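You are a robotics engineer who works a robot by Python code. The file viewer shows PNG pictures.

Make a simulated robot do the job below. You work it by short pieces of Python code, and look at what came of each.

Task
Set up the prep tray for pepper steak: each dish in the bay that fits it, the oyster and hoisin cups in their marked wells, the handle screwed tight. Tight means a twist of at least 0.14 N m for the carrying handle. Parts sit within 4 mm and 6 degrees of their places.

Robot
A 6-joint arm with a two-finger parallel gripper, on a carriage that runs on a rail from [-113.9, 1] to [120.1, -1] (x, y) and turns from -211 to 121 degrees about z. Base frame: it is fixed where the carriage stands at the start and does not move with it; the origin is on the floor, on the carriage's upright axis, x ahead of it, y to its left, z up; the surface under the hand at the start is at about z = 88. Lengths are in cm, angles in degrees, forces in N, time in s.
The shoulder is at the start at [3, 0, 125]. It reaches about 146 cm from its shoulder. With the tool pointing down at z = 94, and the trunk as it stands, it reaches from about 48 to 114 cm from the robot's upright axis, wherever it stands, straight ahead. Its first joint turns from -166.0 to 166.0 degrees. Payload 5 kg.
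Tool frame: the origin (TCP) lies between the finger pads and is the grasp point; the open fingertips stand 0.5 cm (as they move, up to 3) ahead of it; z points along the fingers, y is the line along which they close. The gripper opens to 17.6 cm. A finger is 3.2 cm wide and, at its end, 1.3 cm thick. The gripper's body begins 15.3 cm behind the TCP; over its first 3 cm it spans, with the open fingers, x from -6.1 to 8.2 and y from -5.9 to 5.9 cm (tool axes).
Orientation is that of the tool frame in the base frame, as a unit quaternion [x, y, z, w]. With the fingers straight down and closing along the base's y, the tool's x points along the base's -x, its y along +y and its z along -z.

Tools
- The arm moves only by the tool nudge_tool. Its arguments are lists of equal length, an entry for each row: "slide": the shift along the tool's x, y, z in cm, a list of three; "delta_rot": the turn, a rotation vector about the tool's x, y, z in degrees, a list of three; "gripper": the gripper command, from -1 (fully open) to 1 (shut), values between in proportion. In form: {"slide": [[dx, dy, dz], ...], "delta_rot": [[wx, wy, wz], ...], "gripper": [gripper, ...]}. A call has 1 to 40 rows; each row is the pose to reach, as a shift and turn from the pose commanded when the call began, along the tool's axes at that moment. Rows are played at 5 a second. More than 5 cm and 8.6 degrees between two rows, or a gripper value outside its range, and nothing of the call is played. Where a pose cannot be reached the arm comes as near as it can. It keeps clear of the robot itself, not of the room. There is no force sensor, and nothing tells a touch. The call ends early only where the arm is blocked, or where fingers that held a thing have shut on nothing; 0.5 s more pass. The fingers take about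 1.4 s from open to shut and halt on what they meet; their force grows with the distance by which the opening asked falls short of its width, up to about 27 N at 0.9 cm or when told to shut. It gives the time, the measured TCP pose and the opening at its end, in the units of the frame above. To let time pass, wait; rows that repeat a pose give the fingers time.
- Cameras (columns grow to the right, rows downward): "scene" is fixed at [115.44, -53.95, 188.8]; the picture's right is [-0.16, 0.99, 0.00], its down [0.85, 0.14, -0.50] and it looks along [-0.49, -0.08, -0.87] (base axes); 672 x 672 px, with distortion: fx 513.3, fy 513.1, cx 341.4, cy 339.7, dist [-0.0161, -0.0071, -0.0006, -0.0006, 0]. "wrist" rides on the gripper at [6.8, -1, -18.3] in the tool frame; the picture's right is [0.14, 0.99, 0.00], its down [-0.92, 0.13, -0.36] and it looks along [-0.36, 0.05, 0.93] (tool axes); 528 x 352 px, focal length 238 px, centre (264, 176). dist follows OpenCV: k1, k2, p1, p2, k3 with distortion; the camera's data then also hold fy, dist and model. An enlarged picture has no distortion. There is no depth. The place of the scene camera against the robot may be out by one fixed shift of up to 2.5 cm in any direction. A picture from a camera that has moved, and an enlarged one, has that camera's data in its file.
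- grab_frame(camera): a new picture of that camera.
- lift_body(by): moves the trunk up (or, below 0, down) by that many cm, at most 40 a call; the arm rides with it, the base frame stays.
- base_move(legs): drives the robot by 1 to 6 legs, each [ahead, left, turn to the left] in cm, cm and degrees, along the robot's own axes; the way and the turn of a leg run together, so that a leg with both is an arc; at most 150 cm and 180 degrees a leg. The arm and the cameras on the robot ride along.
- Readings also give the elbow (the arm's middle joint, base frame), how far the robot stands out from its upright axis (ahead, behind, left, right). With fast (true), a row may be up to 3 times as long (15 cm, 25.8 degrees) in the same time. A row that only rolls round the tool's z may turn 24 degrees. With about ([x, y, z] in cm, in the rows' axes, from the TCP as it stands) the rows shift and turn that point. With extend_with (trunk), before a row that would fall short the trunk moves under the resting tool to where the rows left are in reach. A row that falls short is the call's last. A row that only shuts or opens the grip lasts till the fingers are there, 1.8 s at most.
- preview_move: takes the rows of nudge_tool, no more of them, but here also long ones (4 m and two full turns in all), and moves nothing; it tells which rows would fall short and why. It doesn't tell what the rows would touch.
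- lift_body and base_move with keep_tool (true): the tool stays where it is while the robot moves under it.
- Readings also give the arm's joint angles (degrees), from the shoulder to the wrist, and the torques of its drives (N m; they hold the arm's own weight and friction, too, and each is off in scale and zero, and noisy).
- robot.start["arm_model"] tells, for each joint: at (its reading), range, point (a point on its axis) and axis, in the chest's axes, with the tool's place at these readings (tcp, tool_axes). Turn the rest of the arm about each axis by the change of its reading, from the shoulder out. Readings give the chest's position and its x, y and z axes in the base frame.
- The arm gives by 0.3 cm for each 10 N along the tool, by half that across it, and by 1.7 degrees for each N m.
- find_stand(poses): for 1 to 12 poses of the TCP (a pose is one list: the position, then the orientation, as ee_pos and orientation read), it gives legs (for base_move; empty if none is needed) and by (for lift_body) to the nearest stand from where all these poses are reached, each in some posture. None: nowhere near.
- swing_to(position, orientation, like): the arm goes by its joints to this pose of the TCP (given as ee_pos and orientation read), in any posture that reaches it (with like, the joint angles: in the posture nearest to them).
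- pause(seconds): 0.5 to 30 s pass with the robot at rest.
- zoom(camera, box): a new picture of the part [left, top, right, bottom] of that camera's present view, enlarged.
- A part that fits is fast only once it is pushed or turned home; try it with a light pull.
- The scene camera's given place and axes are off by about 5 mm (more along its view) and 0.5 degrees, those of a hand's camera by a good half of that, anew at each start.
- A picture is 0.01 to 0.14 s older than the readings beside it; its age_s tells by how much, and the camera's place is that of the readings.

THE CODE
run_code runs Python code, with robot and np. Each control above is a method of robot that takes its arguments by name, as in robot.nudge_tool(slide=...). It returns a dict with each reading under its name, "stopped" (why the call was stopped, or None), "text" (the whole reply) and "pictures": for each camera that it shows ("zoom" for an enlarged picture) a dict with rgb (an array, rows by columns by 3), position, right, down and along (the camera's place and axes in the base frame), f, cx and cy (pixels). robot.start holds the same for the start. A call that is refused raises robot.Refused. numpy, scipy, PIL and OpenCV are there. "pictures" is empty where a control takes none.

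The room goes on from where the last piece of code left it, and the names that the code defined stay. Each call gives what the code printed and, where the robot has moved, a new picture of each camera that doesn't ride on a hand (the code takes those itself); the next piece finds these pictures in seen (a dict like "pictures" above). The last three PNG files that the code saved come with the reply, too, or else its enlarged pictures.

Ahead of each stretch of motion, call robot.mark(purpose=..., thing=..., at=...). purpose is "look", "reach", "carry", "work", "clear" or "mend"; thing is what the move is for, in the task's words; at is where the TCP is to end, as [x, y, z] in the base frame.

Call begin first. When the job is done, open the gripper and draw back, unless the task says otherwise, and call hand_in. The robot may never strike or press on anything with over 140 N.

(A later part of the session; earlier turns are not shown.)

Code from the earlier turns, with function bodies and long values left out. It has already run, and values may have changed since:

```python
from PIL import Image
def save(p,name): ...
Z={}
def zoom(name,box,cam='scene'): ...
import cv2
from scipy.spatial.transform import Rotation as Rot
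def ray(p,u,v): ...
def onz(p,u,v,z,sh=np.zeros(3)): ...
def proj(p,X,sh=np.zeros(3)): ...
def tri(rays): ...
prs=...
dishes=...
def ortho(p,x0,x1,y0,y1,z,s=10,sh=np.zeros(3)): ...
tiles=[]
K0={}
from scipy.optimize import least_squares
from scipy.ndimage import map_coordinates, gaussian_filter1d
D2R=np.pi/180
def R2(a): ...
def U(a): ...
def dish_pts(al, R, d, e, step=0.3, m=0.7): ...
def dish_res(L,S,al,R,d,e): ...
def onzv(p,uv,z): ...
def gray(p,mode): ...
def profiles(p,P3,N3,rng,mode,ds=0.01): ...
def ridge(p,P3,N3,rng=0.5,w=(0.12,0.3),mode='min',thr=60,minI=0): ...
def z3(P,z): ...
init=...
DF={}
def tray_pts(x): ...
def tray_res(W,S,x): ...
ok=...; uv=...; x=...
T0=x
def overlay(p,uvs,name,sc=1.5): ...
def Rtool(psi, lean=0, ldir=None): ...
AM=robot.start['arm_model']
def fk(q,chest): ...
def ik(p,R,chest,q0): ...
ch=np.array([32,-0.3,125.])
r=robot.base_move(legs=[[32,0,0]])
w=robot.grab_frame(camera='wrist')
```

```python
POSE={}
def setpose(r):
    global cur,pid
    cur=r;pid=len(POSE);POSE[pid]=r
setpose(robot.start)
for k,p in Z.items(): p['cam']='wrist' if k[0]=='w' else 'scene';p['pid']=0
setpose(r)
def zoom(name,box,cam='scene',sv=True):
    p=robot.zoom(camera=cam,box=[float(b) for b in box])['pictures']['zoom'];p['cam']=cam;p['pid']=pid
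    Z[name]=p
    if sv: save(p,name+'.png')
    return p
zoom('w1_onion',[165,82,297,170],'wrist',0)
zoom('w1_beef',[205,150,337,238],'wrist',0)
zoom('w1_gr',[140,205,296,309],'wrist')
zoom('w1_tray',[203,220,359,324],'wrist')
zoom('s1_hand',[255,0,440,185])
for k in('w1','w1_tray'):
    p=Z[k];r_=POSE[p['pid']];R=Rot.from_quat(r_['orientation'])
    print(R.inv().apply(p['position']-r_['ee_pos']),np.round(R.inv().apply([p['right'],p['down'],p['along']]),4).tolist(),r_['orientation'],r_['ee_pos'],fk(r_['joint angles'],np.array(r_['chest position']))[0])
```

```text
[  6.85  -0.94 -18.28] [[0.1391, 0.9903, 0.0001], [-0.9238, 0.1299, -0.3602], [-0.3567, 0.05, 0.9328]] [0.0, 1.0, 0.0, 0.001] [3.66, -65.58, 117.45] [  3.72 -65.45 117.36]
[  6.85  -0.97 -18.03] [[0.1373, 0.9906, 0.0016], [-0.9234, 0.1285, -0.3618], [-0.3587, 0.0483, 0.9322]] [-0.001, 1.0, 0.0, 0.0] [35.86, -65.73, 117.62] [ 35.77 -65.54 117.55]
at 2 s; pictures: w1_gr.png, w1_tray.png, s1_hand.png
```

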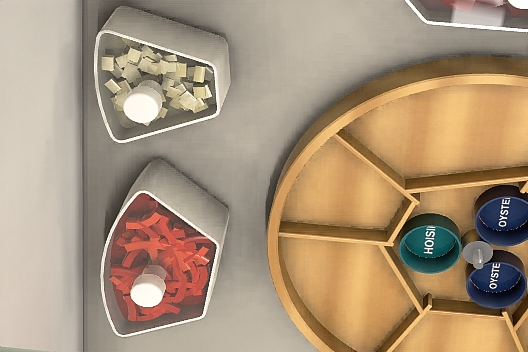

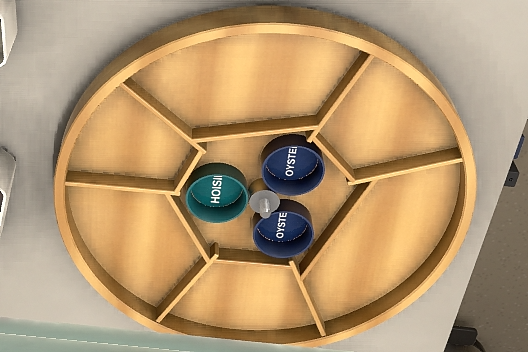

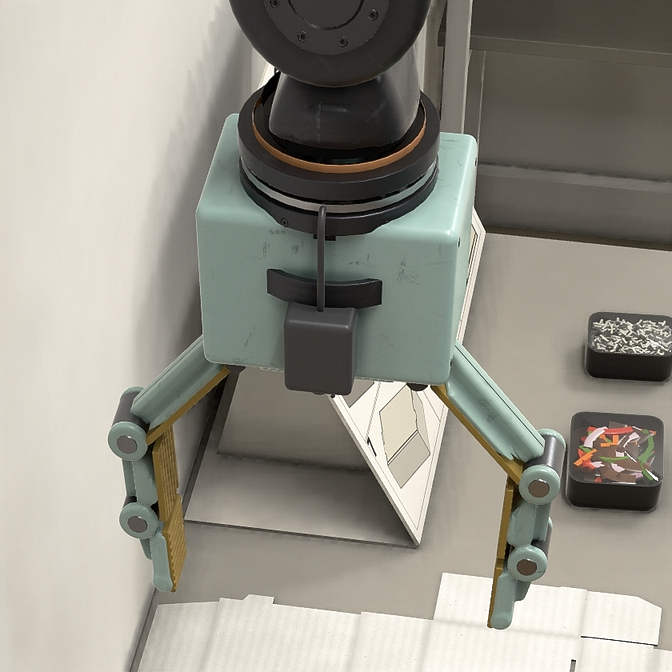

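```python
m0=np.array([6.82,-0.97,-18.28])
M0=Rot.from_matrix(np.array([[0.1385,0.9904,0.0005],[-0.9236,0.1294,-0.361],[-0.3577,0.0495,0.9325]]).T)
PV={};PR={}
def addp(n,v,s,mean=None):
    v=np.atleast_1d(np.array(v,float));PV[n]=v.copy();PR[n]=(v.copy() if mean is None else np.atleast_1d(np.array(mean,float)),np.broadcast_to(np.array(s,float),v.shape).copy())
addp('st',[0,0,0],1.5);addp('sr',[0,0,0],0.4);addp('mt',[0,0,0],0.25);addp('mr',[0,0,0],0.25);addp('fs',[1,1],0.002)
addp('tray',T0[:8],5);addp('td',6.04,1);addp('zdiv',91.2,3);addp('zrim',92.9,3);addp('shape',[13.97,6.41,0.38],[0.5,0.5,0.2])
BAY={'carrot':0,'green':1,'garlic':2,'red':3,'onion':4,'beef':5}
def bay(n,P=None):
    P=P or PV;A=P['tray'][2:8];A=np.r_[A,A[0]+360];i=BAY[n];return (A[i]+A[i+1])/2,(A[i+1]-A[i])/2
for n,x in DF.items(): addp('D'+n,[*(x[:2]+(x[4]-13.97)*U(x[2])),x[2]],5)
RB={}
def regpose(i):
    r_=POSE[i];R=Rot.from_quat(r_['orientation']);ts=[np.array(r_['ee_pos'])];Rs=[R]
    ws=[p for p in Z.values() if p['cam']=='wrist' and p['pid']==i]
    if ws:
        p=ws[0];Rc=Rot.from_matrix(np.c_[p['right'],p['down'],p['along']])*M0.inv();Rs.append(Rc);ts.append(p['position']-Rc.apply(m0))
    RB[i]=Rot.concatenate(Rs).mean();addp(f't{i}',np.mean(ts,0),0.08);addp(f'r{i}',[0,0,0],0.1)
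def tool(i,P=None):
    P=P or PV;return P[f't{i}'],RB[i]*Rot.from_rotvec(P[f'r{i}']*D2R)
def cam(name,P=None):
    P=P or PV;p=Z[name] if isinstance(name,str) else name;q=dict(p)
    if p['cam']=='scene':
        A=Rot.from_rotvec(P['sr']*D2R).as_matrix()@np.c_[p['right'],p['down'],p['along']];q['position']=p['position']+P['st'];q['f']=p['f']*P['fs'][0]
    else:
        t,R=tool(p['pid'],P);A=(R*Rot.from_rotvec(P['mr']*D2R)*M0).as_matrix();q['position']=t+R.apply(m0+P['mt']);q['f']=p['f']*P['fs'][1]
    q['right'],q['down'],q['along']=A.T;return q
regpose(0);regpose(1)
OBS={}
def sub(n,k=40): return np.unique(np.linspace(0,n-1,min(n,k)).round().astype(int))
def trayx(P): return np.r_[P['tray'],np.full(6,P['td'][0])]
def obs_dish(pn,n,rngs=(0.9,0.5,0.3),key=None,zk='zrim',minI=190):
    key=key or 'D'+n;c=cam(pn);x=PV[key].copy();al=bay(n)[1];z=PV[zk][0]
    for rng in rngs:
        P_,N,S=dish_pts(al,*PV['shape']);Rm=R2(x[2])
        uv,ok=ridge(c,z3(P_@Rm.T+x[:2],z),z3(N@Rm.T,0),rng,minI=minI,thr=120);S=S[ok]
        W=onzv(c,uv,z)[:,:2]
        r=least_squares(lambda x:dish_res((W-x[:2])@R2(x[2]),S,al,*PV['shape']),x,loss='cauchy',f_scale=0.08);x=r.x
    g=abs(r.fun)<max(0.05,3*np.median(abs(r.fun)));uv=uv[g];S=S[g];print(pn,n,g.sum(),len(ok),'res',np.median(abs(r.fun)).round(3),x-PV[key])
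    i=sub(len(uv));uv=uv[i];S=S[i]
    OBS[(pn,key)]=(pn,uv,lambda c,P:dish_res((onzv(c,uv,P[zk][0])[:,:2]-P[key][:2])@R2(P[key][2]),S,bay(n,P)[1],*P['shape'])/0.04)
    return uv
def obs_tray(pn,rngs=(0.7,0.4,0.25),mask=None):
    c=cam(pn);x0=trayx(PV);y=np.zeros(3);z=PV['zdiv'][0]
    X=lambda y:x0+np.r_[y[:2],np.full(6,y[2]),np.zeros(6)]
    for rng in rngs:
        P_,N,S=tray_pts(X(y))
        if mask is not None:
            k=np.isin(S,mask);P_,N,S=P_[k],N[k],S[k]
        uv,ok=ridge(c,z3(P_,z),z3(N,0),rng,w=(0.18,0.36),mode='mean',thr=60);S=S[ok]
        W=onzv(c,uv,z)[:,:2]
        r=least_squares(lambda y:tray_res(W,S,X(y)),y,loss='cauchy',f_scale=0.08);y=r.x
    g=abs(r.fun)<max(0.05,3*np.median(abs(r.fun)));uv=uv[g];S=S[g];print(pn,'tray',g.sum(),len(ok),'res',np.median(abs(r.fun)).round(3),y)
    i=sub(len(uv),80);uv=uv[i];S=S[i]
    OBS[(pn,'tray')]=(pn,uv,lambda c,P:tray_res(onzv(c,uv,P['zdiv'][0])[:,:2],S,trayx(P))/0.04)
    return uv
def obs_pt(pn,tag,uv,fn,s=2.0):
    uv=np.atleast_2d(np.array(uv,float));OBS[(pn,tag)]=(pn,uv,lambda c,P:((proj(c,fn(P))-uv)/s).ravel())
def BA(free=None,show=(),only=None,quiet=False):
    free=list(free or PV);obs={k:o for k,o in OBS.items() if only is None or only(k)}
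    idx=np.cumsum([0]+[len(PV[k]) for k in free])
    def un(x):
        P=dict(PV);P.update({k:x[idx[i]:idx[i+1]] for i,k in enumerate(free)});return P
    def parts(P):
        cs={};o={}
        for k,(pn,uv,f) in obs.items():
            if pn and pn not in cs: cs[pn]=cam(pn,P)
            o[k]=f(cs.get(pn),P)
        return o
    def f(x):
        P=un(x);a=np.concatenate(list(parts(P).values()));a=np.sign(a)*np.sqrt(8*(np.sqrt(1+a*a/4)-1))
        return np.r_[a,np.concatenate([(P[k]-PR[k][0])/PR[k][1] for k in free])]
    r=least_squares(f,np.concatenate([PV[k] for k in free]),method='lm',diff_step=None,xtol=1e-7,ftol=1e-6)
    PV.update(un(r.x));sd=un(np.sqrt(np.diag(np.linalg.inv(r.jac.T@r.jac))))
    if not quiet: print('rms',{k:round(float(np.sqrt(np.mean(v**2))),2) for k,v in parts(PV).items() if np.sqrt(np.mean(v**2))>0.6})
    for k in show: print(k,PV[k],'+-',sd[k])
obs_tray('tray')
for n,(pn,_) in dishes.items(): obs_dish(pn,n)
obs_dish('w1','onion');obs_dish('w2','beef');obs_dish('w1_onion','onion');obs_dish('w1_beef','beef')
BA(show=['st','sr','zrim'])
obs_dish('w1_gr','garlic');obs_dish('w1_gr','red');obs_tray('w1_tray')
BA(show=['st','sr','mt','mr','zrim','zdiv','tray','shape','td','t0','t1'])
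def showobs(pns,name='o.png',sc=1.3):
    ims=[overlay(Z[pn],[o[1] for o in OBS.values() if o[0]==pn],None,sc) for pn in pns]
    H=max(i.shape[0] for i in ims);Wd=max(i.shape[1] for i in ims)
    ims=[np.pad(i,((0,H-i.shape[0]),(0,Wd-i.shape[1]),(0,0))) for i in ims]
    if len(ims)%2 and len(ims)>1: ims.append(ims[0]*0)
    Image.fromarray(np.vstack([np.hstack(ims[i:i+2]) for i in range(0,len(ims),2)])).save(name)
showobs(['w1','w2','w1_onion','w1_beef','w1_gr','w1_tray'])
```

```text
tray tray 265 265 res 0.01 [-0.01 -0.01  0.  ]
c onion 90 90 res 0.015 [ 0.01 -0.    0.  ]
d beef 123 123 res 0.019 [0.01 0.   0.  ]
e garlic 72 73 res 0.006 [-0.01 -0.01  0.06]
e red 100 100 res 0.013 [ 0.   -0.02 -0.01]
a green 110 110 res 0.01 [ 0.01  0.   -0.  ]
b carrot 82 82 res 0.019 [-0.02 -0.   -0.02]
w1 onion 90 90 res 0.043 [0.11 0.19 0.17]
w2 beef 76 123 res 0.026 [-0.09 -0.   -0.51]
w1_onion onion 90 90 res 0.043 [1.06 0.2  0.13]
w1_beef beef 106 123 res 0.033 [ 0.86  0.02 -0.47]
rms {}
st [1.58 0.43 0.87] +- [0.52 0.45 0.41]
sr [-0.04 -0.44  0.04] +- [0.11 0.09 0.17]
zrim [91.68] +- [0.31]
w1_gr garlic 75 75 res 0.005 [ 0.01 -0.02  0.05]
w1_gr red 100 102 res 0.005 [ 0.03 -0.02  0.08]
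w1_tray tray 254 266 res 0.044 [-1.05 -0.2   0.04]
rms {('w1_tray', 'tray'): 0.75}
st [1.5  0.45 0.85] +- [0.46 0.4  0.38]
sr [-0.04 -0.45  0.04] +- [0.07 0.05 0.17]
mt [ 0.07 -0.01  0.01] +- [0.24 0.24 0.25]
mr [-0.07  0.04 -0.02] +- [0.09 0.09 0.16]
zrim [91.72] +- [0.31]
zdiv [90.43] +- [0.31]
tray [ 72.55 -56.32 113.33 159.31 232.29 271.29 334.33 388.28] +- [0.32 0.29 0.18 0.18 0.18 0.18 0.17 0.17]
shape [14.18  6.5   0.4 ] +- [0.06 0.04 0.02]
td [6.1] +- [0.02]
t0 [  3.67 -65.55 117.46] +- [0.08 0.07 0.07]
t1 [ 35.81 -65.75 117.49] +- [0.08 0.07 0.07]
at 2 s; pictures: o.png
```

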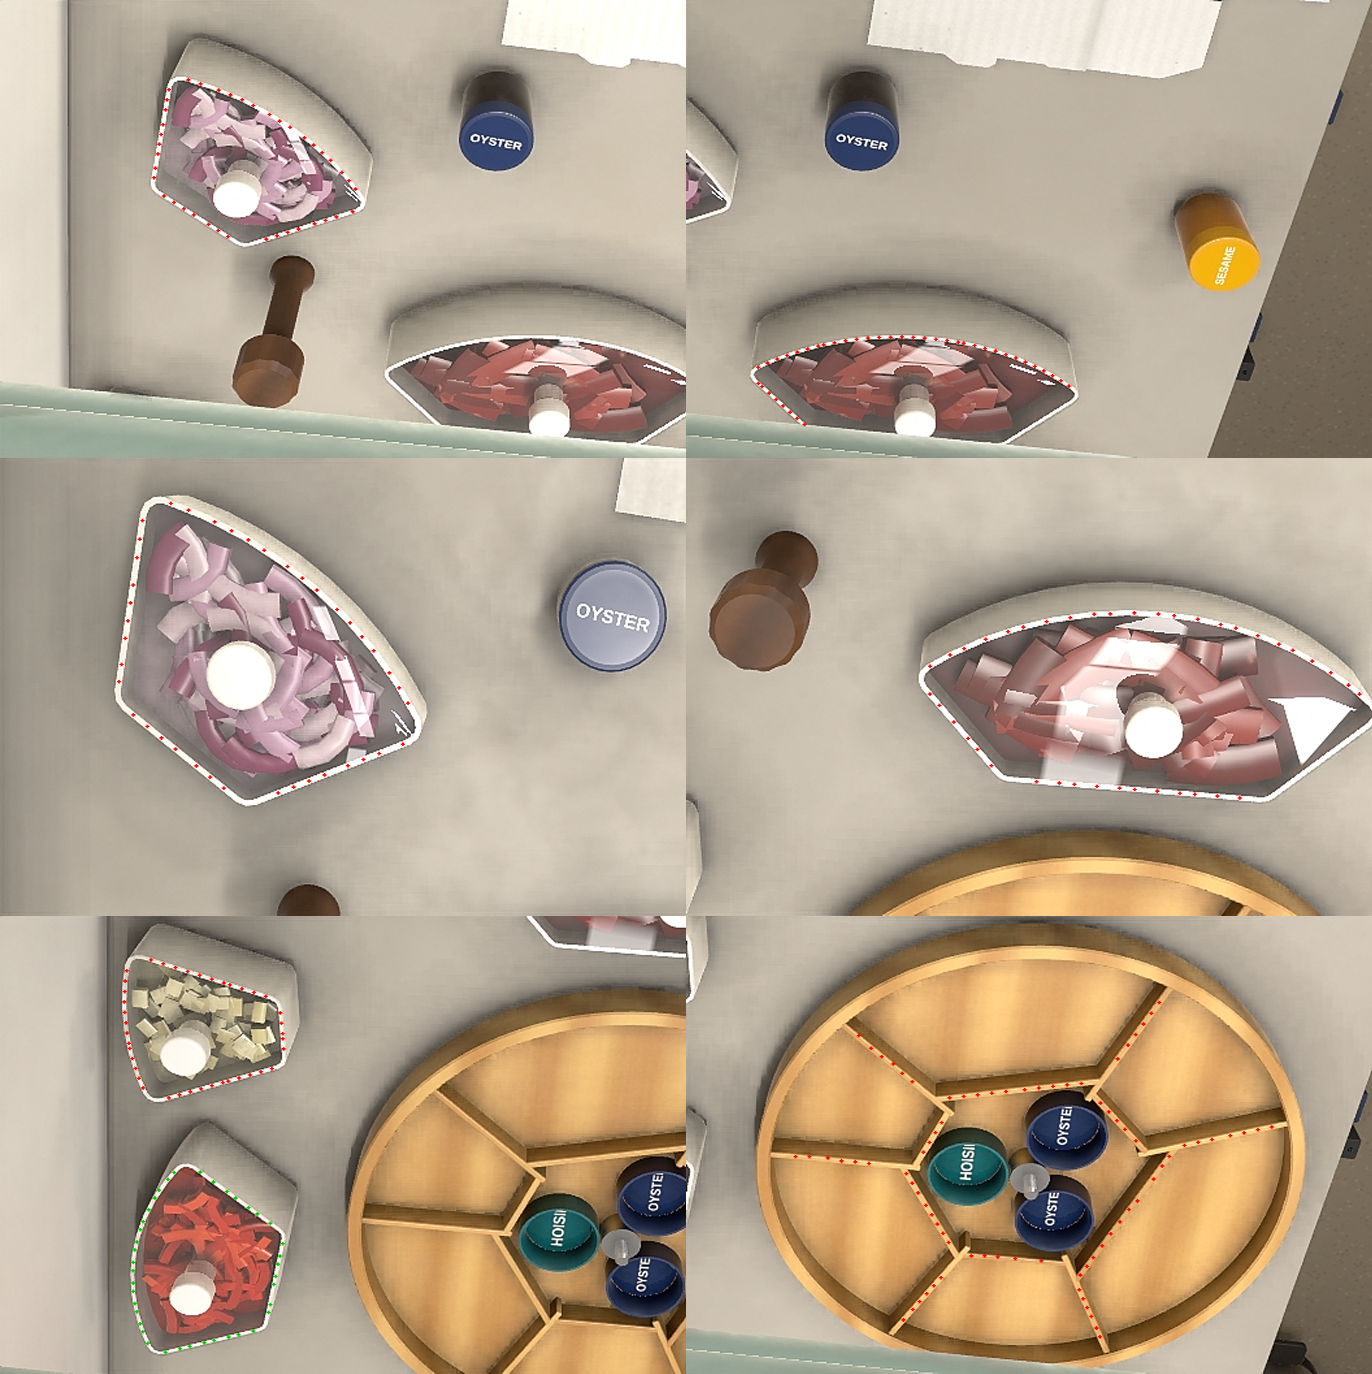

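```python
def T(*a):
    X,r=tri([ray(cam(n),u,v) for n,u,v in a]);return X,np.linalg.norm(r,axis=1).max().round(2)
for n,a,b in prs: print(n,T(a,b))
print('garlic knob',T(('e',359,104),('w1_gr',141,106)),'red',T(('e',282,441),('w1_gr',146,295)))
for nm,u,v in [('e',293,0),('e',85,672),('b',0,338),('c',72,0)]: print(nm,onz(cam(nm),u,v,88.1))
print('board',onz(cam('h2'),208,230,115),onz(cam('h2'),623,350,88.3))
zoom('w1_fl',[90,125,178,184],'wrist',0);zoom('w1_fr',[345,160,433,219],'wrist',0)
t,R=tool(1)
tips=np.array([[sx*1.6,sy*8.81,0.5] for sy in(-1,1) for sx in(-1,1)])
Image.fromarray(np.hstack([overlay(Z[k],[proj(cam(k),t+R.apply(tips))],None,1.3) for k in('w1_fl','w1_fr')])).save('o.png')
zoom('s1_f',[280,70,420,210],'scene',0)
overlay(Z['s1_f'],[proj(cam('s1_f'),t+R.apply(tips))],'o2.png');
```

```text
onion knob (array([ 36.62, -74.94,  93.65]), np.float64(0.02))
oyster (array([ 33.18, -62.71,  91.77]), np.float64(0.02))
handle (array([ 46.73, -72.61,  95.43]), np.float64(0.01))
beef knob (array([ 49.74, -57.61,  93.7 ]), np.float64(0.0))
onion c1 (array([ 41.55, -74.79,  91.73]), np.float64(0.04))
onion c2 (array([ 38.36, -79.52,  91.72]), np.float64(0.0))
box corner (array([ 28.92, -45.4 ,  88.33]), np.float64(0.02))
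box corner2 (array([ 29.82, -47.38,  88.27]), np.float64(0.01))
garlic knob (array([ 60.92, -79.65,  93.62]), np.float64(0.01)) red (array([ 76.28, -78.97,  93.8 ]), np.float64(0.02))
e [ 52.89 -85.3   88.1 ]
e [ 84.67 -85.56  88.1 ]
b [102.23 -85.73  88.1 ]
c [ 23.73 -85.15  88.1 ]
board [110.78 -81.25 115.  ] [110.8  -66.34  88.3 ]
at 2 s; pictures: o.png, o2.png
```

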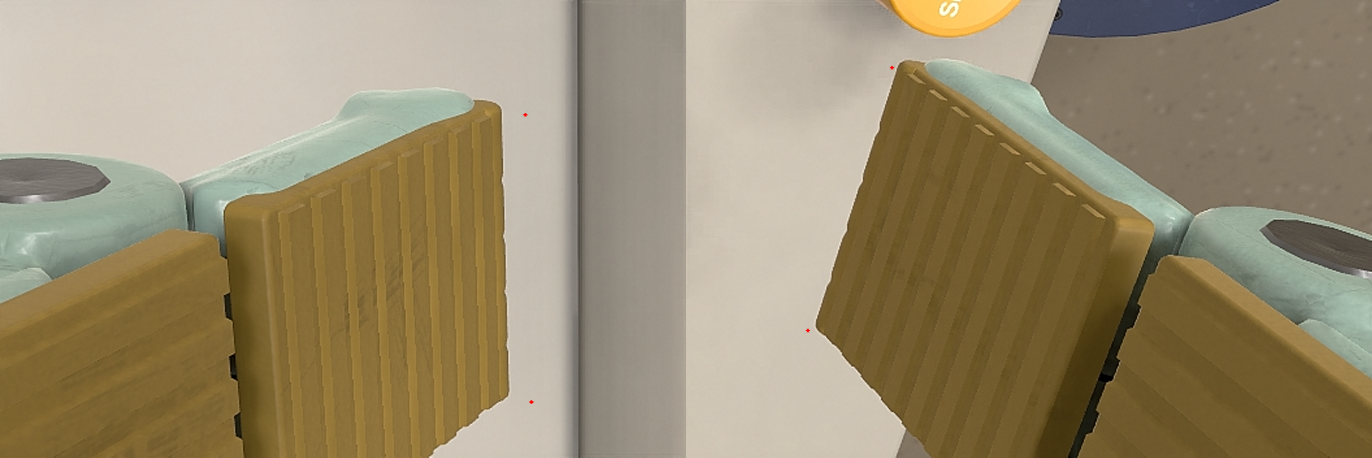

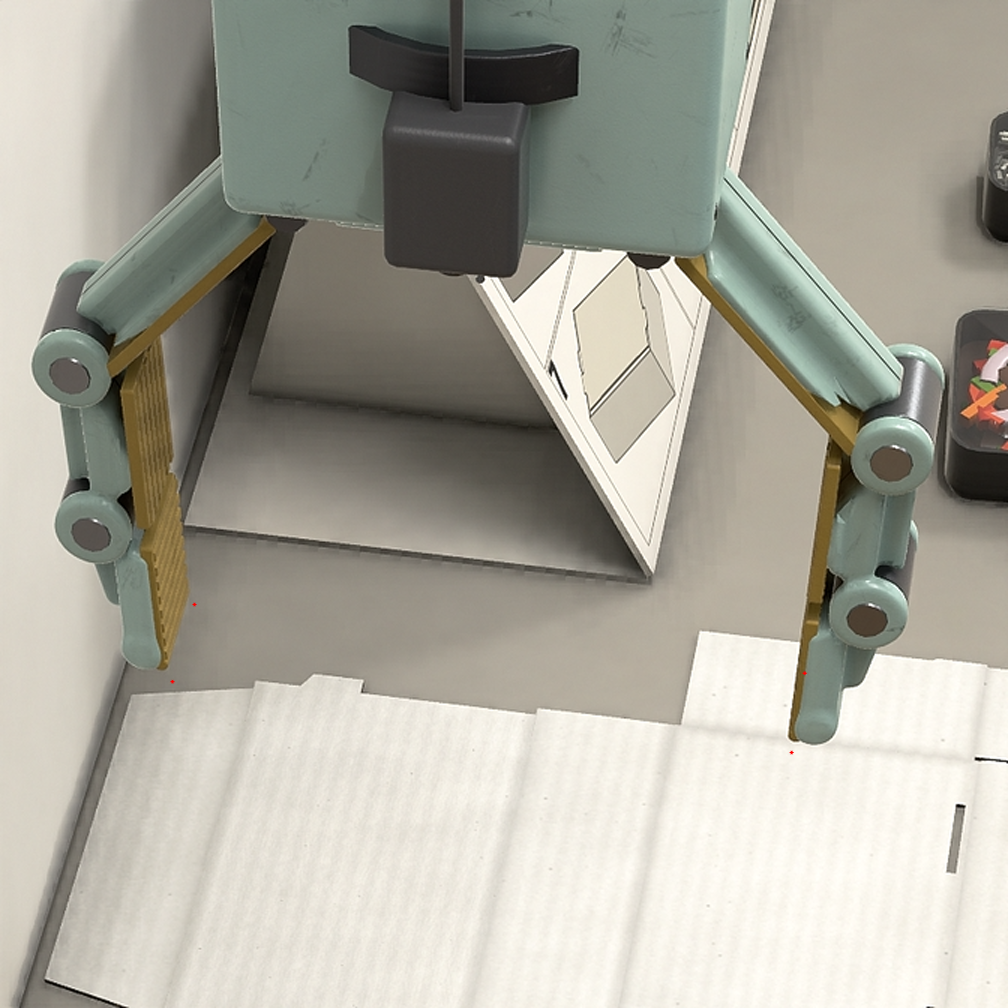

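```python
WMAX=17.62
def gcmd(w): return float(np.clip(1-2*w/WMAX,-1,1))
# commanded state: x,y,z,psi,lean_x,lean_y (deg; where the body leans to),opening
CS=np.array([*PV['t1'],180.,0,0,WMAX])
def RS(s): return Rot.from_rotvec(np.array([-s[5],s[4],0])*D2R)*Rtool(s[3])
def st(base=None,p=None,z=None,psi=None,lean=None,w=None,dp=None):
    s=np.array(CS if base is None else base,float)
    if p is not None: s[:len(p)]=p
    if z is not None: s[2]=z
    if dp is not None: s[:3]+=dp
    if psi is not None: s[3]=psi
    if lean is not None: s[4:6]=lean
    if w is not None: s[6]=w
    return s
def plan(wps,sm=2.0,om=8.2):
    # wps: list of (state, cm per row[, min rows])
    S=[CS];Ts=[0]
    for wp in wps:
        s,v=wp[:2];a=S[-1]
        ang=np.hypot(s[3]-a[3],np.linalg.norm(s[4:6]-a[4:6]))
        Ts.append(Ts[-1]+max(np.linalg.norm(s[:3]-a[:3])/v,ang/om,wp[2] if len(wp)>2 else 0.01));S.append(s)
    n=int(np.ceil(Ts[-1]+sm-1e-6));Ts=np.array(Ts)*(n-sm)/Ts[-1];S=np.array(S)
    rows=[]
    for k in range(1,n+1):
        tt=np.linspace(k-sm,k,41)
        rows.append([np.interp(tt,Ts,S[:,j]).mean() for j in range(7)])
    return np.array(rows)
def torows(rows):
    R0=RS(CS)
    return dict(slide=[R0.inv().apply(s[:3]-CS[:3]).round(4).tolist() for s in rows],
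      delta_rot=[((R0.inv()*RS(s)).as_rotvec()/D2R).round(4).tolist() for s in rows],gripper=[gcmd(s[6]) for s in rows])
CMD={1:CS.copy()}
def play(rows,show=True):
    global CS
    r=robot.nudge_tool(**torows(rows));CS=np.array(rows[-1]);setpose(r);CMD[pid]=CS.copy()
    for k,p in r['pictures'].items():
        p['cam']=k;p['pid']=pid;Z[f'{k}{pid}']=p
    if f'wrist{pid}' not in Z:
        p=robot.grab_frame(camera='wrist')['pictures']['wrist'];p['cam']='wrist';p['pid']=pid;Z[f'wrist{pid}']=p
    regpose(pid)
    if show or r['stopped']: print(f"pose {pid} t={r['time_s']} stopped={r['stopped']} cmd",CS,'meas-cmd',PV[f't{pid}']-CS[:3],'rot',(RB[pid]*RS(CS).inv()).as_rotvec()/D2R,'open',r['opening'],'\n  q',r['joint angles'],'tq',r['joint torques'],'chest',r['chest position'])
    return r
def prev(rows): print(robot.preview_move(**torows(rows))['text'])
KU={n:((K0[n][:2]-DF[n][:2])@R2(DF[n][2]))[0]-DF[n][4] for n in DF}   # knob, from the outer arc
def knob(n,key=None):
    x=PV[key or 'D'+n];return x[:2]+(PV['shape'][0]+KU[n]*1.015)*U(x[2])
for n in DF: print(n,knob(n),PV['D'+n][2].round(1),np.round(bay(n),1))
k=knob('onion')
rows=plan([(st(p=k+[0,1.0],z=104),3.5),(st(p=k,z=99),2.5)])
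rows[:,6]=np.maximum(5,WMAX-3.2*np.arange(1,len(rows)+1))
print(rows);prev(rows)
robot.mark(purpose='reach',thing='onion dish',at=[*k.round(1).tolist(),95.2])
r=play(rows);print(r['pictures'].keys())
save(Z[f'wrist{pid}'],'w.png')
```

```text
onion [ 36.64 -74.96] 146.4 [361.3  27. ]
beef [ 49.72 -57.61] 182.7 [430.8  42.5]
garlic [ 60.92 -79.65] -83.3 [251.8  19.5]
red [ 76.23 -79.01] -96.1 [302.8  31.5]
green [ 96.33 -50.63] 8.2 [195.8  36.5]
carrot [101.2  -75.91] 181.4 [136.3  23. ]
[[ 35.85 -66.19 116.77 180.     0.     0.    14.42]
 [ 35.98 -67.45 114.69 180.     0.     0.    11.22]
 [ 36.16 -69.15 111.9  180.     0.     0.     8.02]
 [ 36.33 -70.85 109.1  180.     0.     0.     5.  ]
 [ 36.5  -72.54 106.31 180.     0.     0.     5.  ]
 [ 36.61 -73.82 103.68 180.     0.     0.     5.  ]
 [ 36.64 -74.5  101.3  180.     0.     0.     5.  ]
 [ 36.64 -74.84  99.59 180.     0.     0.     5.  ]
 [ 36.64 -74.96  99.   180.     0.     0.     5.  ]]
every row is in reach
pose 2 t=4.6 stopped=None cmd [ 36.64 -74.96  99.   180.     0.     0.     5.  ] meas-cmd [ 0.16  0.05 -0.08] rot [-0.17 -0.25  0.07] open 4.93 
  q [88.9, 41.9, 0.0, 107.3, 0.3, 30.7, -89.1] tq [2.3, -64.97, 1.63, -11.25, -0.14, 0.14, -0.18] chest [32.04, -0.32, 125.16]
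dict_keys([])
at 5 s; pictures: scene, w.png
```

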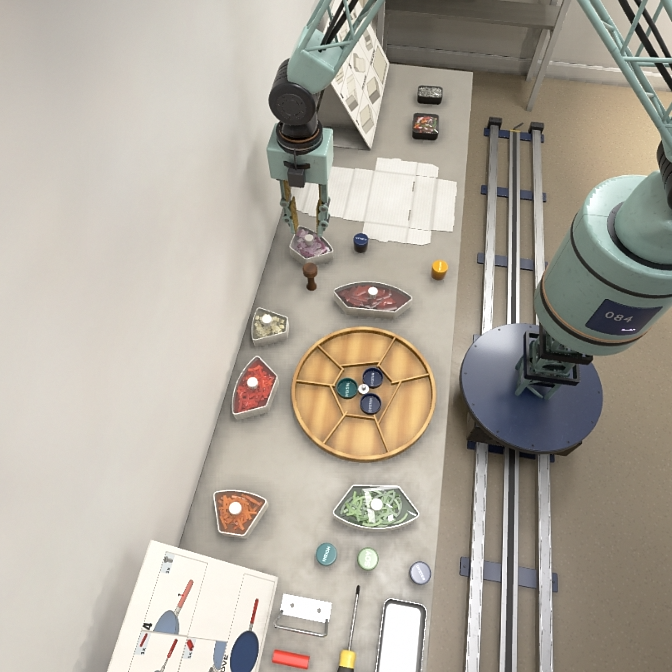

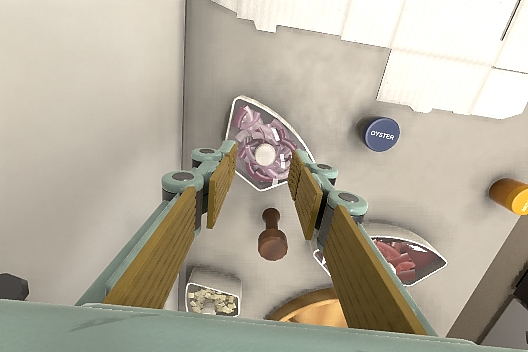

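```python
def zat(name,camn,X,size,sv=False):
    # zoom round a base-frame point; size = box width in px
    p=cam(f'wrist{pid}') if camn=='wrist' else cam(dict(robot.start['pictures']['scene'],cam='scene'))
    u,v=proj(p,np.array(X,float));H,W=p['rgb'].shape[:2];h=size*H/W
    u=np.clip(u,size/2,W-size/2);v=np.clip(v,h/2,H-h/2)
    return zoom(name,[u-size/2,v-h/2,u+size/2,v+h/2],camn,sv)
zat('w2_o','wrist',[*k,92],170);zat('s2_o','scene',[*k,97],112)
zoom('w2_b',[300,200,450,300],'wrist',0);zoom('w2_h',[170,200,350,320],'wrist',0)
obs_dish('w2_o','onion',rngs=(0.6,0.4,0.3),minI=170);obs_dish('w2_b','beef',rngs=(0.6,0.4,0.3),minI=170);obs_dish('w2_h','garlic',rngs=(0.6,0.4,0.3),minI=170)
BA(show=['st','sr','mt','mr','zrim','zdiv','tray','shape','td','t1','t2'])
t,R=tool(2);print(knob('onion'))
tips=np.array([[sx*1.6,sy*2.47,zz] for sy in(-1,1) for sx in(-1,1) for zz in (3,)])
Image.fromarray(overlay(Z['w2_o'],[proj(cam('w2_o'),t+R.apply(tips)),OBS[('w2_o','Donion')][1]],None,2)).save('o.png')
overlay(Z['s2_o'],[proj(cam('s2_o'),t+R.apply(tips))],'o2.png');
```

```text
w2_o onion 70 91 res 0.019 [0.02 0.15 0.03]
w2_b beef 72 125 res 0.025 [-0.05 -0.   -0.14]
w2_h garlic 48 75 res 0.008 [-0.07  0.16 -0.  ]
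rms {('w1_tray', 'tray'): 0.75}
st [1.53 0.67 0.8 ] +- [0.39 0.37 0.37]
sr [-0.06 -0.44  0.11] +- [0.07 0.05 0.15]
mt [ 0.07 -0.02  0.01] +- [0.24 0.24 0.25]
mr [-0.11  0.03 -0.1 ] +- [0.07 0.08 0.15]
zrim [91.66] +- [0.27]
zdiv [90.38] +- [0.27]
tray [ 72.58 -56.19 113.38 159.38 232.35 271.35 334.39 388.35] +- [0.29 0.28 0.16 0.16 0.16 0.16 0.16 0.16]
shape [14.19  6.5   0.4 ] +- [0.05 0.04 0.02]
td [6.11] +- [0.02]
t1 [ 35.82 -65.69 117.46] +- [0.06 0.06 0.06]
t2 [ 36.79 -74.98  98.96] +- [0.06 0.06 0.06]
[ 36.68 -74.87]
at 5 s; pictures: o.png, o2.png
```

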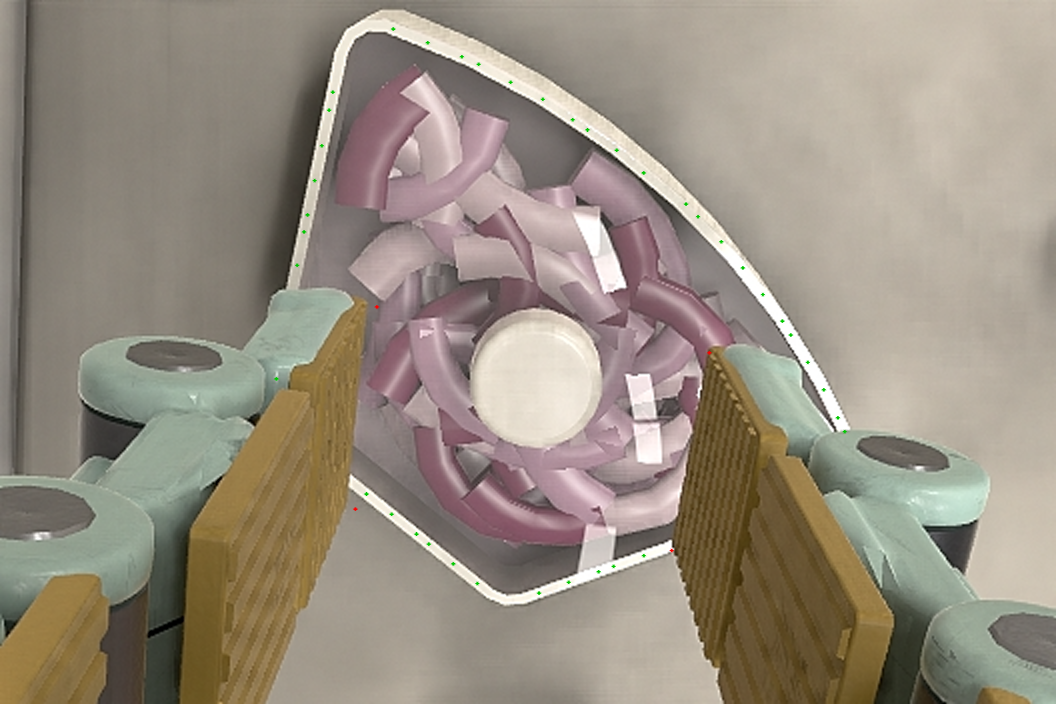

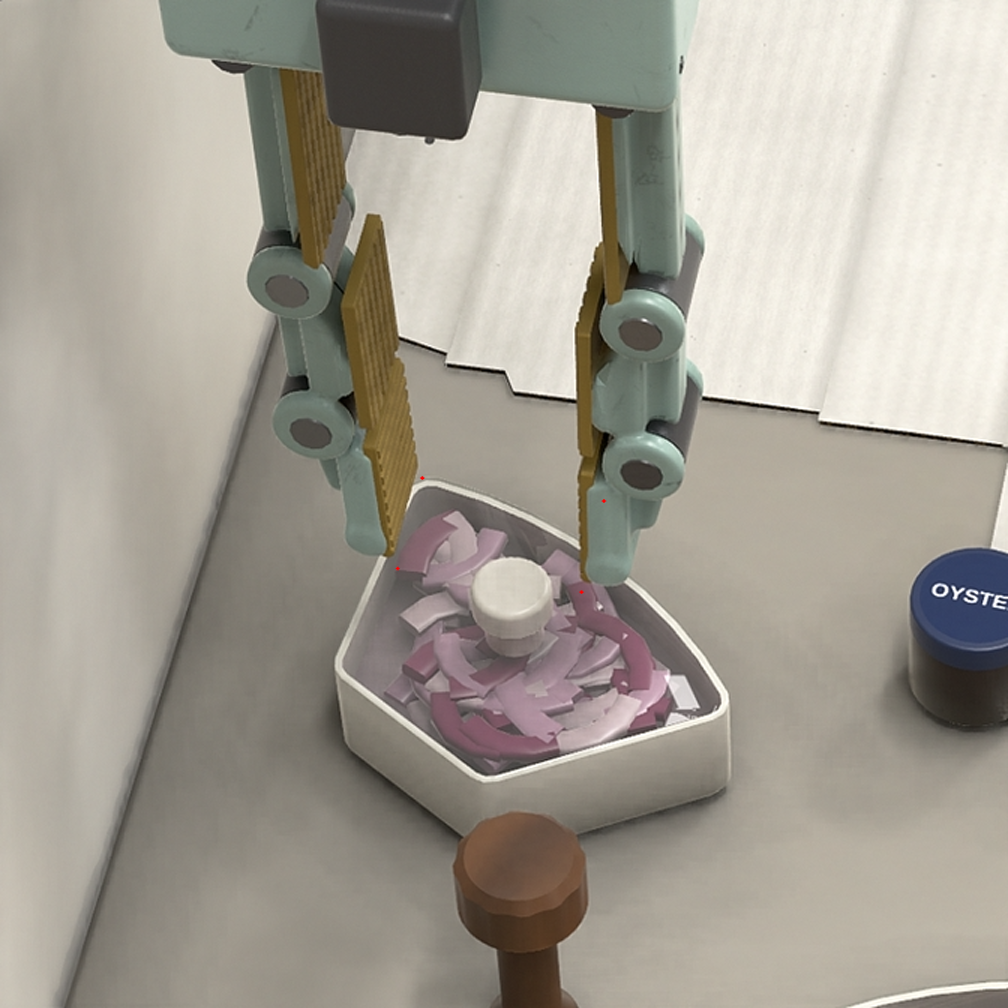

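```python
def un_(uv,sc): return (np.array(uv,float)+.5)/sc-.5
addp('pinx',1.9,0.5);addp('tipx',1.58,0.05);addp('pin_tip',[1.5,4.0],1);addp('tipA',[8.9,0.4],[0.3,0.15]);addp('tipB',[2.55,2.8],[0.3,0.4])
def hp(i,key,sx,pin):
    def fn(P):
        t,R=tool(i,P);y,z=P[key]
        if pin: L=[[sx*P['pinx'][0],s*(y+P['pin_tip'][0]),z-P['pin_tip'][1]] for s in(-1,1)]
        else: L=[[sx*P['tipx'][0],s*y,z] for s in(-1,1)]
        return t+R.apply(L)
    return fn
obs_pt('w2_o','tip',un_([(366,303),(711,349)],2),hp(2,'tipB',1,0),1.0)
obs_pt('w2_o','pin',un_([(173,355),(903,453)],2),hp(2,'tipB',1,1),1.0)
obs_pt('s2_o','pin',un_([(311,431),(642,474)],1.5),hp(2,'tipB',-1,1),1.0)
obs_pt('s2_o','tip',un_([(393,555),(581,579)],1.5),hp(2,'tipB',-1,0),1.5)
obs_pt('s1_f','pin',un_([(91,534),(866,620)],1.5),hp(1,'tipA',-1,1),1.0)
obs_pt('s1_f','tip',un_([(166,668),(789,739)],1.5),hp(1,'tipA',-1,0),1.5)
obs_pt('w1_fl','tip',un_([(501,103)],1.3),lambda P:hp(1,'tipA',1,0)(P)[:1],2.5)
obs_pt('w1_fr','tip',un_([(899-686,62)],1.3),lambda P:hp(1,'tipA',1,0)(P)[1:],2.5)
BA(show=['st','sr','mt','mr','zrim','zdiv','tray','shape','td','t1','t2','pinx','tipx','pin_tip','tipA','tipB'])
zk=PV['zrim'][0]+2.0
kk=onz(cam('w2_o'),*un_((536,377),2),zk-0.1);print(knob('onion'),kk)
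OFF=PV['t2']-CS[:3];print('offset',OFF)
def grip_rows(s,w,n=3): 
    s=st(s,w=w);return np.array([s]*n)
g=st(p=np.r_[kk[:2],PV['zrim'][0]+0.55+PV['tipB'][1]]-OFF);print(g)
assert np.linalg.norm(g[:2]-CS[:2])<0.5 and 94.5<g[2]<95.5
rows=np.vstack([plan([(g,2.0)]),grip_rows(g,1.0,2)])
r=play(rows)
zat(f'w{pid}_o','wrist',[*k,92],190,True);zat(f's{pid}_o','scene',[*k,95],112,True);
```

```text
rms {('w1_tray', 'tray'): 0.76}
st [1.75 0.78 0.75] +- [0.29 0.19 0.3 ]
sr [-0.08 -0.44  0.09] +- [0.05 0.05 0.1 ]
mt [-0.09  0.07  0.09] +- [0.04 0.03 0.14]
mr [-0.11  0.03 -0.07] +- [0.06 0.08 0.08]
zrim [91.56] +- [0.15]
zdiv [90.29] +- [0.15]
tray [ 72.77 -56.1  113.35 159.36 232.32 271.32 334.37 388.33] +- [0.14 0.1  0.12 0.11 0.12 0.11 0.11 0.11]
shape [14.19  6.5   0.4 ] +- [0.05 0.04 0.02]
td [6.11] +- [0.02]
t1 [ 35.82 -65.7  117.47] +- [0.06 0.05 0.06]
t2 [ 36.8  -74.98  98.96] +- [0.06 0.05 0.06]
pinx [1.73] +- [0.05]
tipx [1.56] +- [0.03]
pin_tip [1.76 4.49] +- [0.02 0.07]
tipA [8.85 0.37] +- [0.03 0.12]
tipB [2.53 2.81] +- [0.02 0.13]
[ 36.85 -74.78] [ 36.8  -74.8   93.46]
offset [ 0.15 -0.02 -0.04]
[ 36.65 -74.78  94.97 180.     0.     0.     5.  ]
pose 3 t=6.8 stopped=None cmd [ 36.65 -74.78  94.97 180.     0.     0.     1.  ] meas-cmd [-0.08 -0.11 -0.07] rot [-0.1  -0.24  0.1 ] open 2.15 
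  q [89.0, 44.8, 0.0, 107.9, 0.3, 27.2, -89.3] tq [0.94, -66.44, 3.17, -11.97, -0.23, -0.01, -0.16] chest [32.04, -0.33, 125.16]
at 7 s; pictures: scene, w3_o.png, s3_o.png
```

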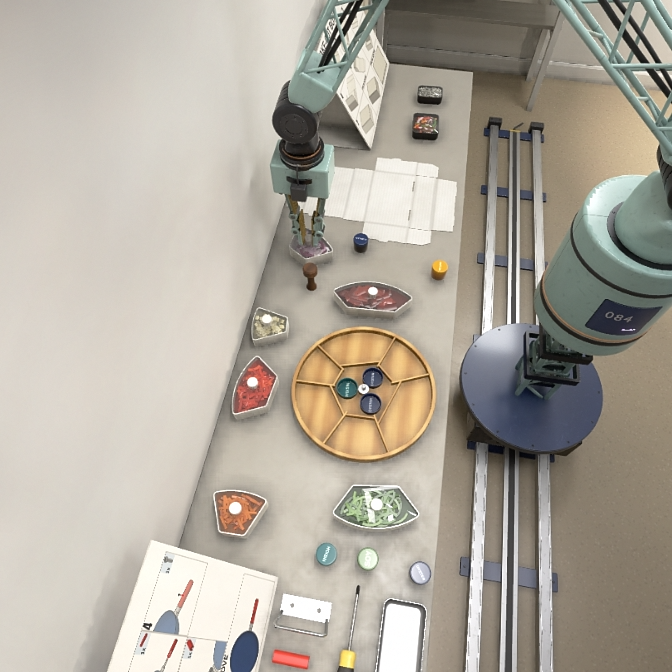

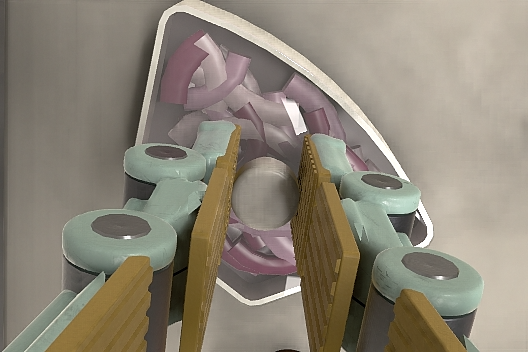

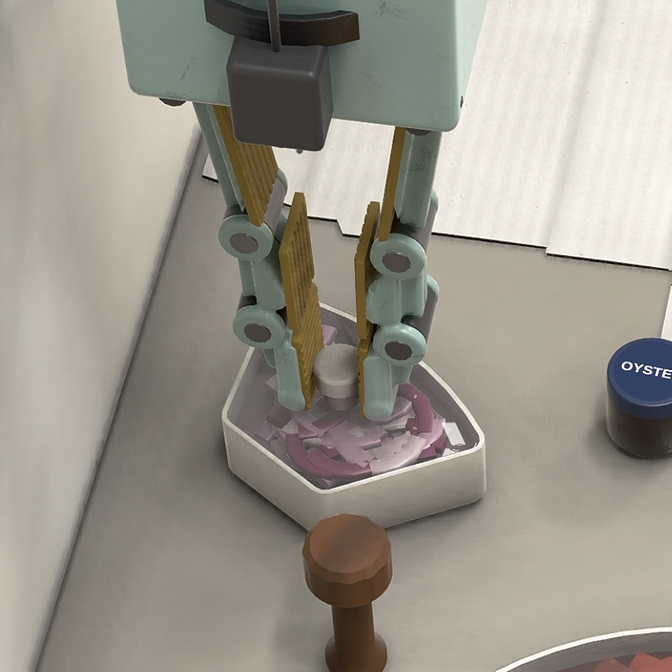

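```python
def vert_drop(pn,top,bot,ztop):
    c=cam(pn);X=onz(c,*top,ztop)
    r=least_squares(lambda z:proj(c,np.r_[X[:2],z])-bot,[ztop-1]);return r.x[0],r.fun
print('floor',vert_drop('f',(416,191),(416,205),PV['zdiv'][0]),vert_drop('f',(503,294),(502,306),PV['zdiv'][0]))
print('table',vert_drop('d',(461,402),(455,446),PV['zrim'][0]),vert_drop('d',(177,375),(176,420),PV['zrim'][0]))
print('well text',T(('f',234,341),('w1_tray',216,191)),'stud top',T(('f',334,314),('w1_tray',265,210)),'collar',T(('f',333,328),('w1_tray',264,203)))
addp('Gonion',PV['Donion'],5)
obs_dish('w3_o','onion',rngs=(0.4,0.3),key='Gonion',minI=170);obs_dish('s3_o','onion',rngs=(0.4,0.3),key='Gonion',minI=170)
BA(free=['Gonion','t3','r3'],show=['Gonion','t3'],only=lambda k:k[1]=='Gonion');print(PV['Donion'],knob('onion','Gonion'))
def place_state(n,key,dpsi_hint):
    x=PV[key];d=bay(n)[0]-x[2];d+=360*round((dpsi_hint-d)/360)
    p=PV['tray'][:2]+R2(d)@(CS[:2]+OFF[:2]-x[:2])-OFF[:2]
    return st(p=p,psi=CS[3]+d,lean=R2(d)@CS[4:6])
OFF=np.array([0.05,-0.05,-0.05])
ZG=CS[2];tg=place_state('onion','Gonion',-145);print(tg)
rows=plan([(st(dp=[0,0,2]),2.0),(st(dp=[0,1,10]),3.5),(st(tg,z=ZG+9),4.5),(st(tg,z=ZG+3.6),2.5)]);print(rows[:,:4]);prev(rows)
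```

```text
floor (np.float64(89.16077046554904), array([-1.87, -0.24])) (np.float64(89.277860623881), array([-1.41, -0.28]))
table (np.float64(88.42185685230248), array([-1.24, -0.2 ])) (np.float64(88.36150681494765), array([0.28, 0.  ]))
well text (array([ 73.36, -59.53,  89.23]), np.float64(0.0)) stud top (array([ 72.66, -56.12,  91.25]), np.float64(0.0)) collar (array([ 72.82, -56.11,  90.43]), np.float64(0.0))
w3_o onion 49 91 res 0.017 [-0.05 -0.07  0.18]
s3_o onion 55 91 res 0.004 [-0.03 -0.09 -0.13]
rms {}
Gonion [ 45.7  -80.72 146.49] +- [0.02 0.02 0.13]
t3 [ 36.62 -74.86  94.88] +- [0.02 0.02 0.04]
[ 45.71 -80.65 146.48] [ 36.83 -74.85]
[ 83.48 -55.74  94.97  34.86   0.     0.     1.  ]
[[ 36.65 -74.78  95.47 180.  ]
 [ 36.65 -74.68  97.24 180.  ]
 [ 36.65 -74.37 100.2  180.  ]
 [ 36.87 -73.9  103.25 179.3 ]
 [ 38.25 -73.18 104.77 175.04]
 [ 40.67 -72.23 104.89 167.52]
 [ 43.23 -71.24 104.83 159.6 ]
 [ 45.78 -70.26 104.78 151.69]
 [ 48.34 -69.28 104.72 143.77]
 [ 50.89 -68.29 104.67 135.86]
 [ 53.44 -67.31 104.61 127.95]
 [ 56.   -66.33 104.56 120.03]
 [ 58.55 -65.34 104.5  112.12]
 [ 61.1  -64.36 104.45 104.2 ]
 [ 63.66 -63.37 104.39  96.29]
 [ 66.21 -62.39 104.34  88.37]
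 [ 68.77 -61.41 104.29  80.46]
 [ 71.32 -60.42 104.23  72.55]
 [ 73.87 -59.44 104.18  64.63]
 [ 76.43 -58.46 104.12  56.72]
 [ 78.98 -57.47 104.07  48.8 ]
 [ 81.49 -56.51 103.97  41.02]
 [ 83.09 -55.89 103.04  36.05]
 [ 83.48 -55.74 100.98  34.86]
 [ 83.48 -55.74  99.19  34.86]
 [ 83.48 -55.74  98.57  34.86]]
every row is in reach
at 7 s; pictures: scene
```

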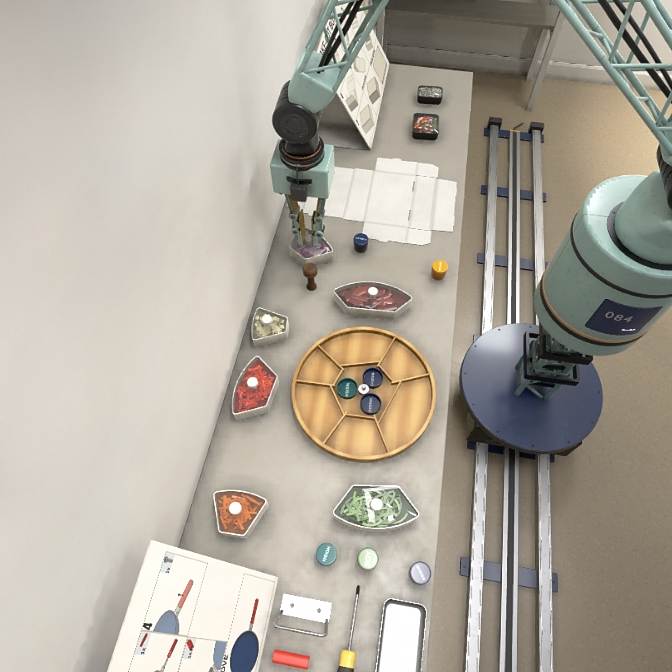

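```python
robot.mark(purpose='carry',thing='onion dish',at=[*tg[:2].round(1).tolist(),round(ZG+1,1)])
r=play(rows)
c3=[*CS[:2],94]
zat(f's{pid}_d','scene',c3,130,True);zoom(f'w{pid}_d',[130,90,400,270],'wrist');save(Z[f'wrist{pid}'],'w.png')
```

```text
pose 4 t=8.5 stopped=stopped in row 7: the held thing left the tool; the commanded pose is now the measured one cmd [ 83.48 -55.74  98.57  34.86   0.     0.     1.  ] meas-cmd [-42.93 -16.4    6.27] rot [  0.29   0.18 132.22] open 0.93 
  q [85.5, 36.3, 0.0, 109.8, -0.7, 33.8, -71.9] tq [0.42, -59.94, 0.66, -14.71, -0.54, -0.09, 0.01] chest [32.02, -0.32, 125.15]
at 9 s; pictures: scene, s4_d.png, w4_d.png, w.png
```

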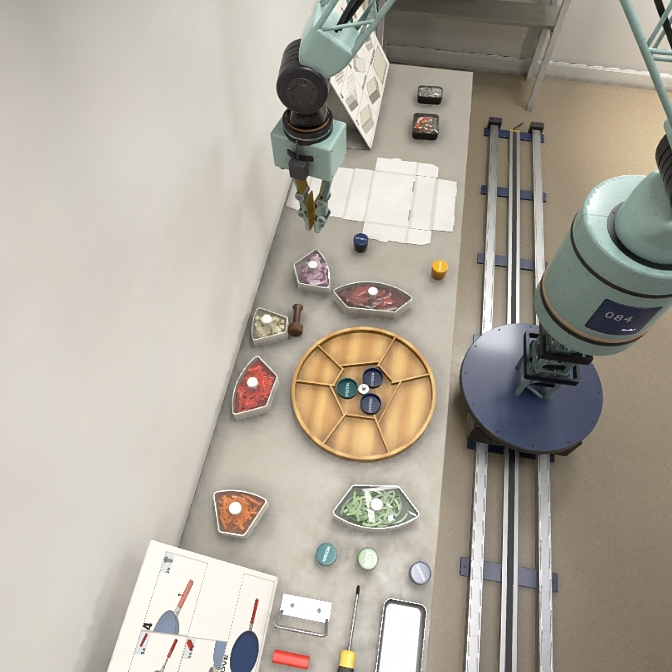

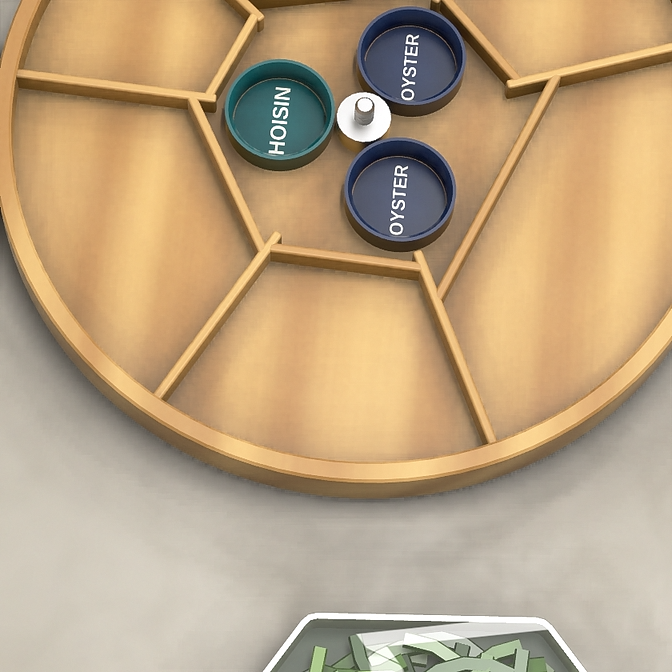

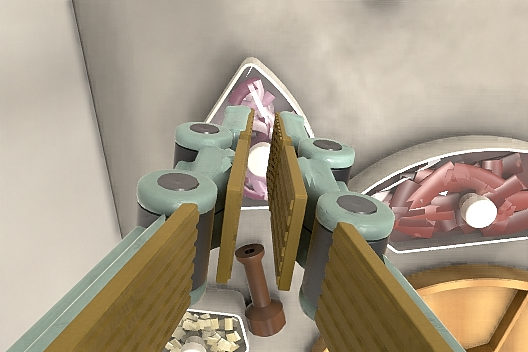

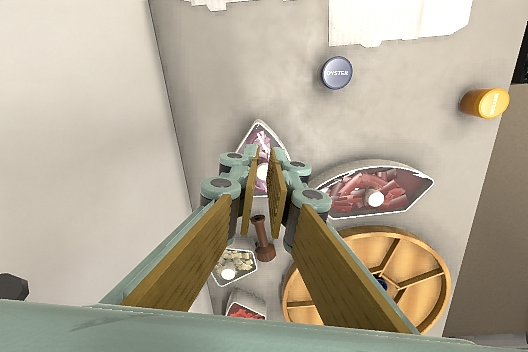

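```python
def sync():
    global CS
    R=Rot.from_quat(cur['orientation']);zt=-R.apply([0,0,1]);ax=np.cross([0,0,1],zt);a=np.arcsin(np.linalg.norm(ax));rv=ax/max(np.linalg.norm(ax),1e-9)*a
    x=(Rot.from_rotvec(rv).inv()*R).apply([1,0,0]);psi=np.arctan2(x[1],x[0])/D2R
    q=cur['joint angles'];ref=180-q[0]-q[6]-q[4];psi+=360*round((ref-psi)/360)
    CS=np.array([*PV[f't{pid}'],psi,rv[1]/D2R,-rv[0]/D2R,CS[6]]);CMD[pid]=CS.copy();print('sync',CS)
print(cur['text']);sync()
zoom('s4_a',[240,235,352,347]);zoom('s4_b',[260,150,372,262]);zoom('w4_h',[205,205,325,285],'wrist');
```

```text
time_s: 8.5
ee_pos: [40.57, -72.06, 104.85]
orientation: [0.113, 0.994, -0.001, -0.003]
opening: 0.93
joint angles: [85.5, 36.3, 0.0, 109.8, -0.7, 33.8, -71.9]
joint torques: [0.42, -59.94, 0.66, -14.71, -0.54, -0.09, 0.01]
elbow: [38.35, -42.31, 174.54]
joints allow a turn about the tool's z of: [240.0, -100.0]
trunk travel left (down, up): [-21.7, 13.3]
robot x, y, heading: [31.65, -0.2, -0.1]
stands out: [111.1, 169.1, 34.9, 78.5]
chest position: [32.02, -0.32, 125.15]
chest axes: [[1.0, 0.0012, 0.0001], [-0.0012, 1.0, 0.0], [-0.0001, 0.0, 1.0]]
stopped in row 7: the held thing left the tool; the commanded pose is now the measured one
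sync [ 40.55 -72.14 104.84 167.03   0.35   0.07   1.  ]
at 9 s; pictures: s4_a.png, s4_b.png, w4_h.png
```

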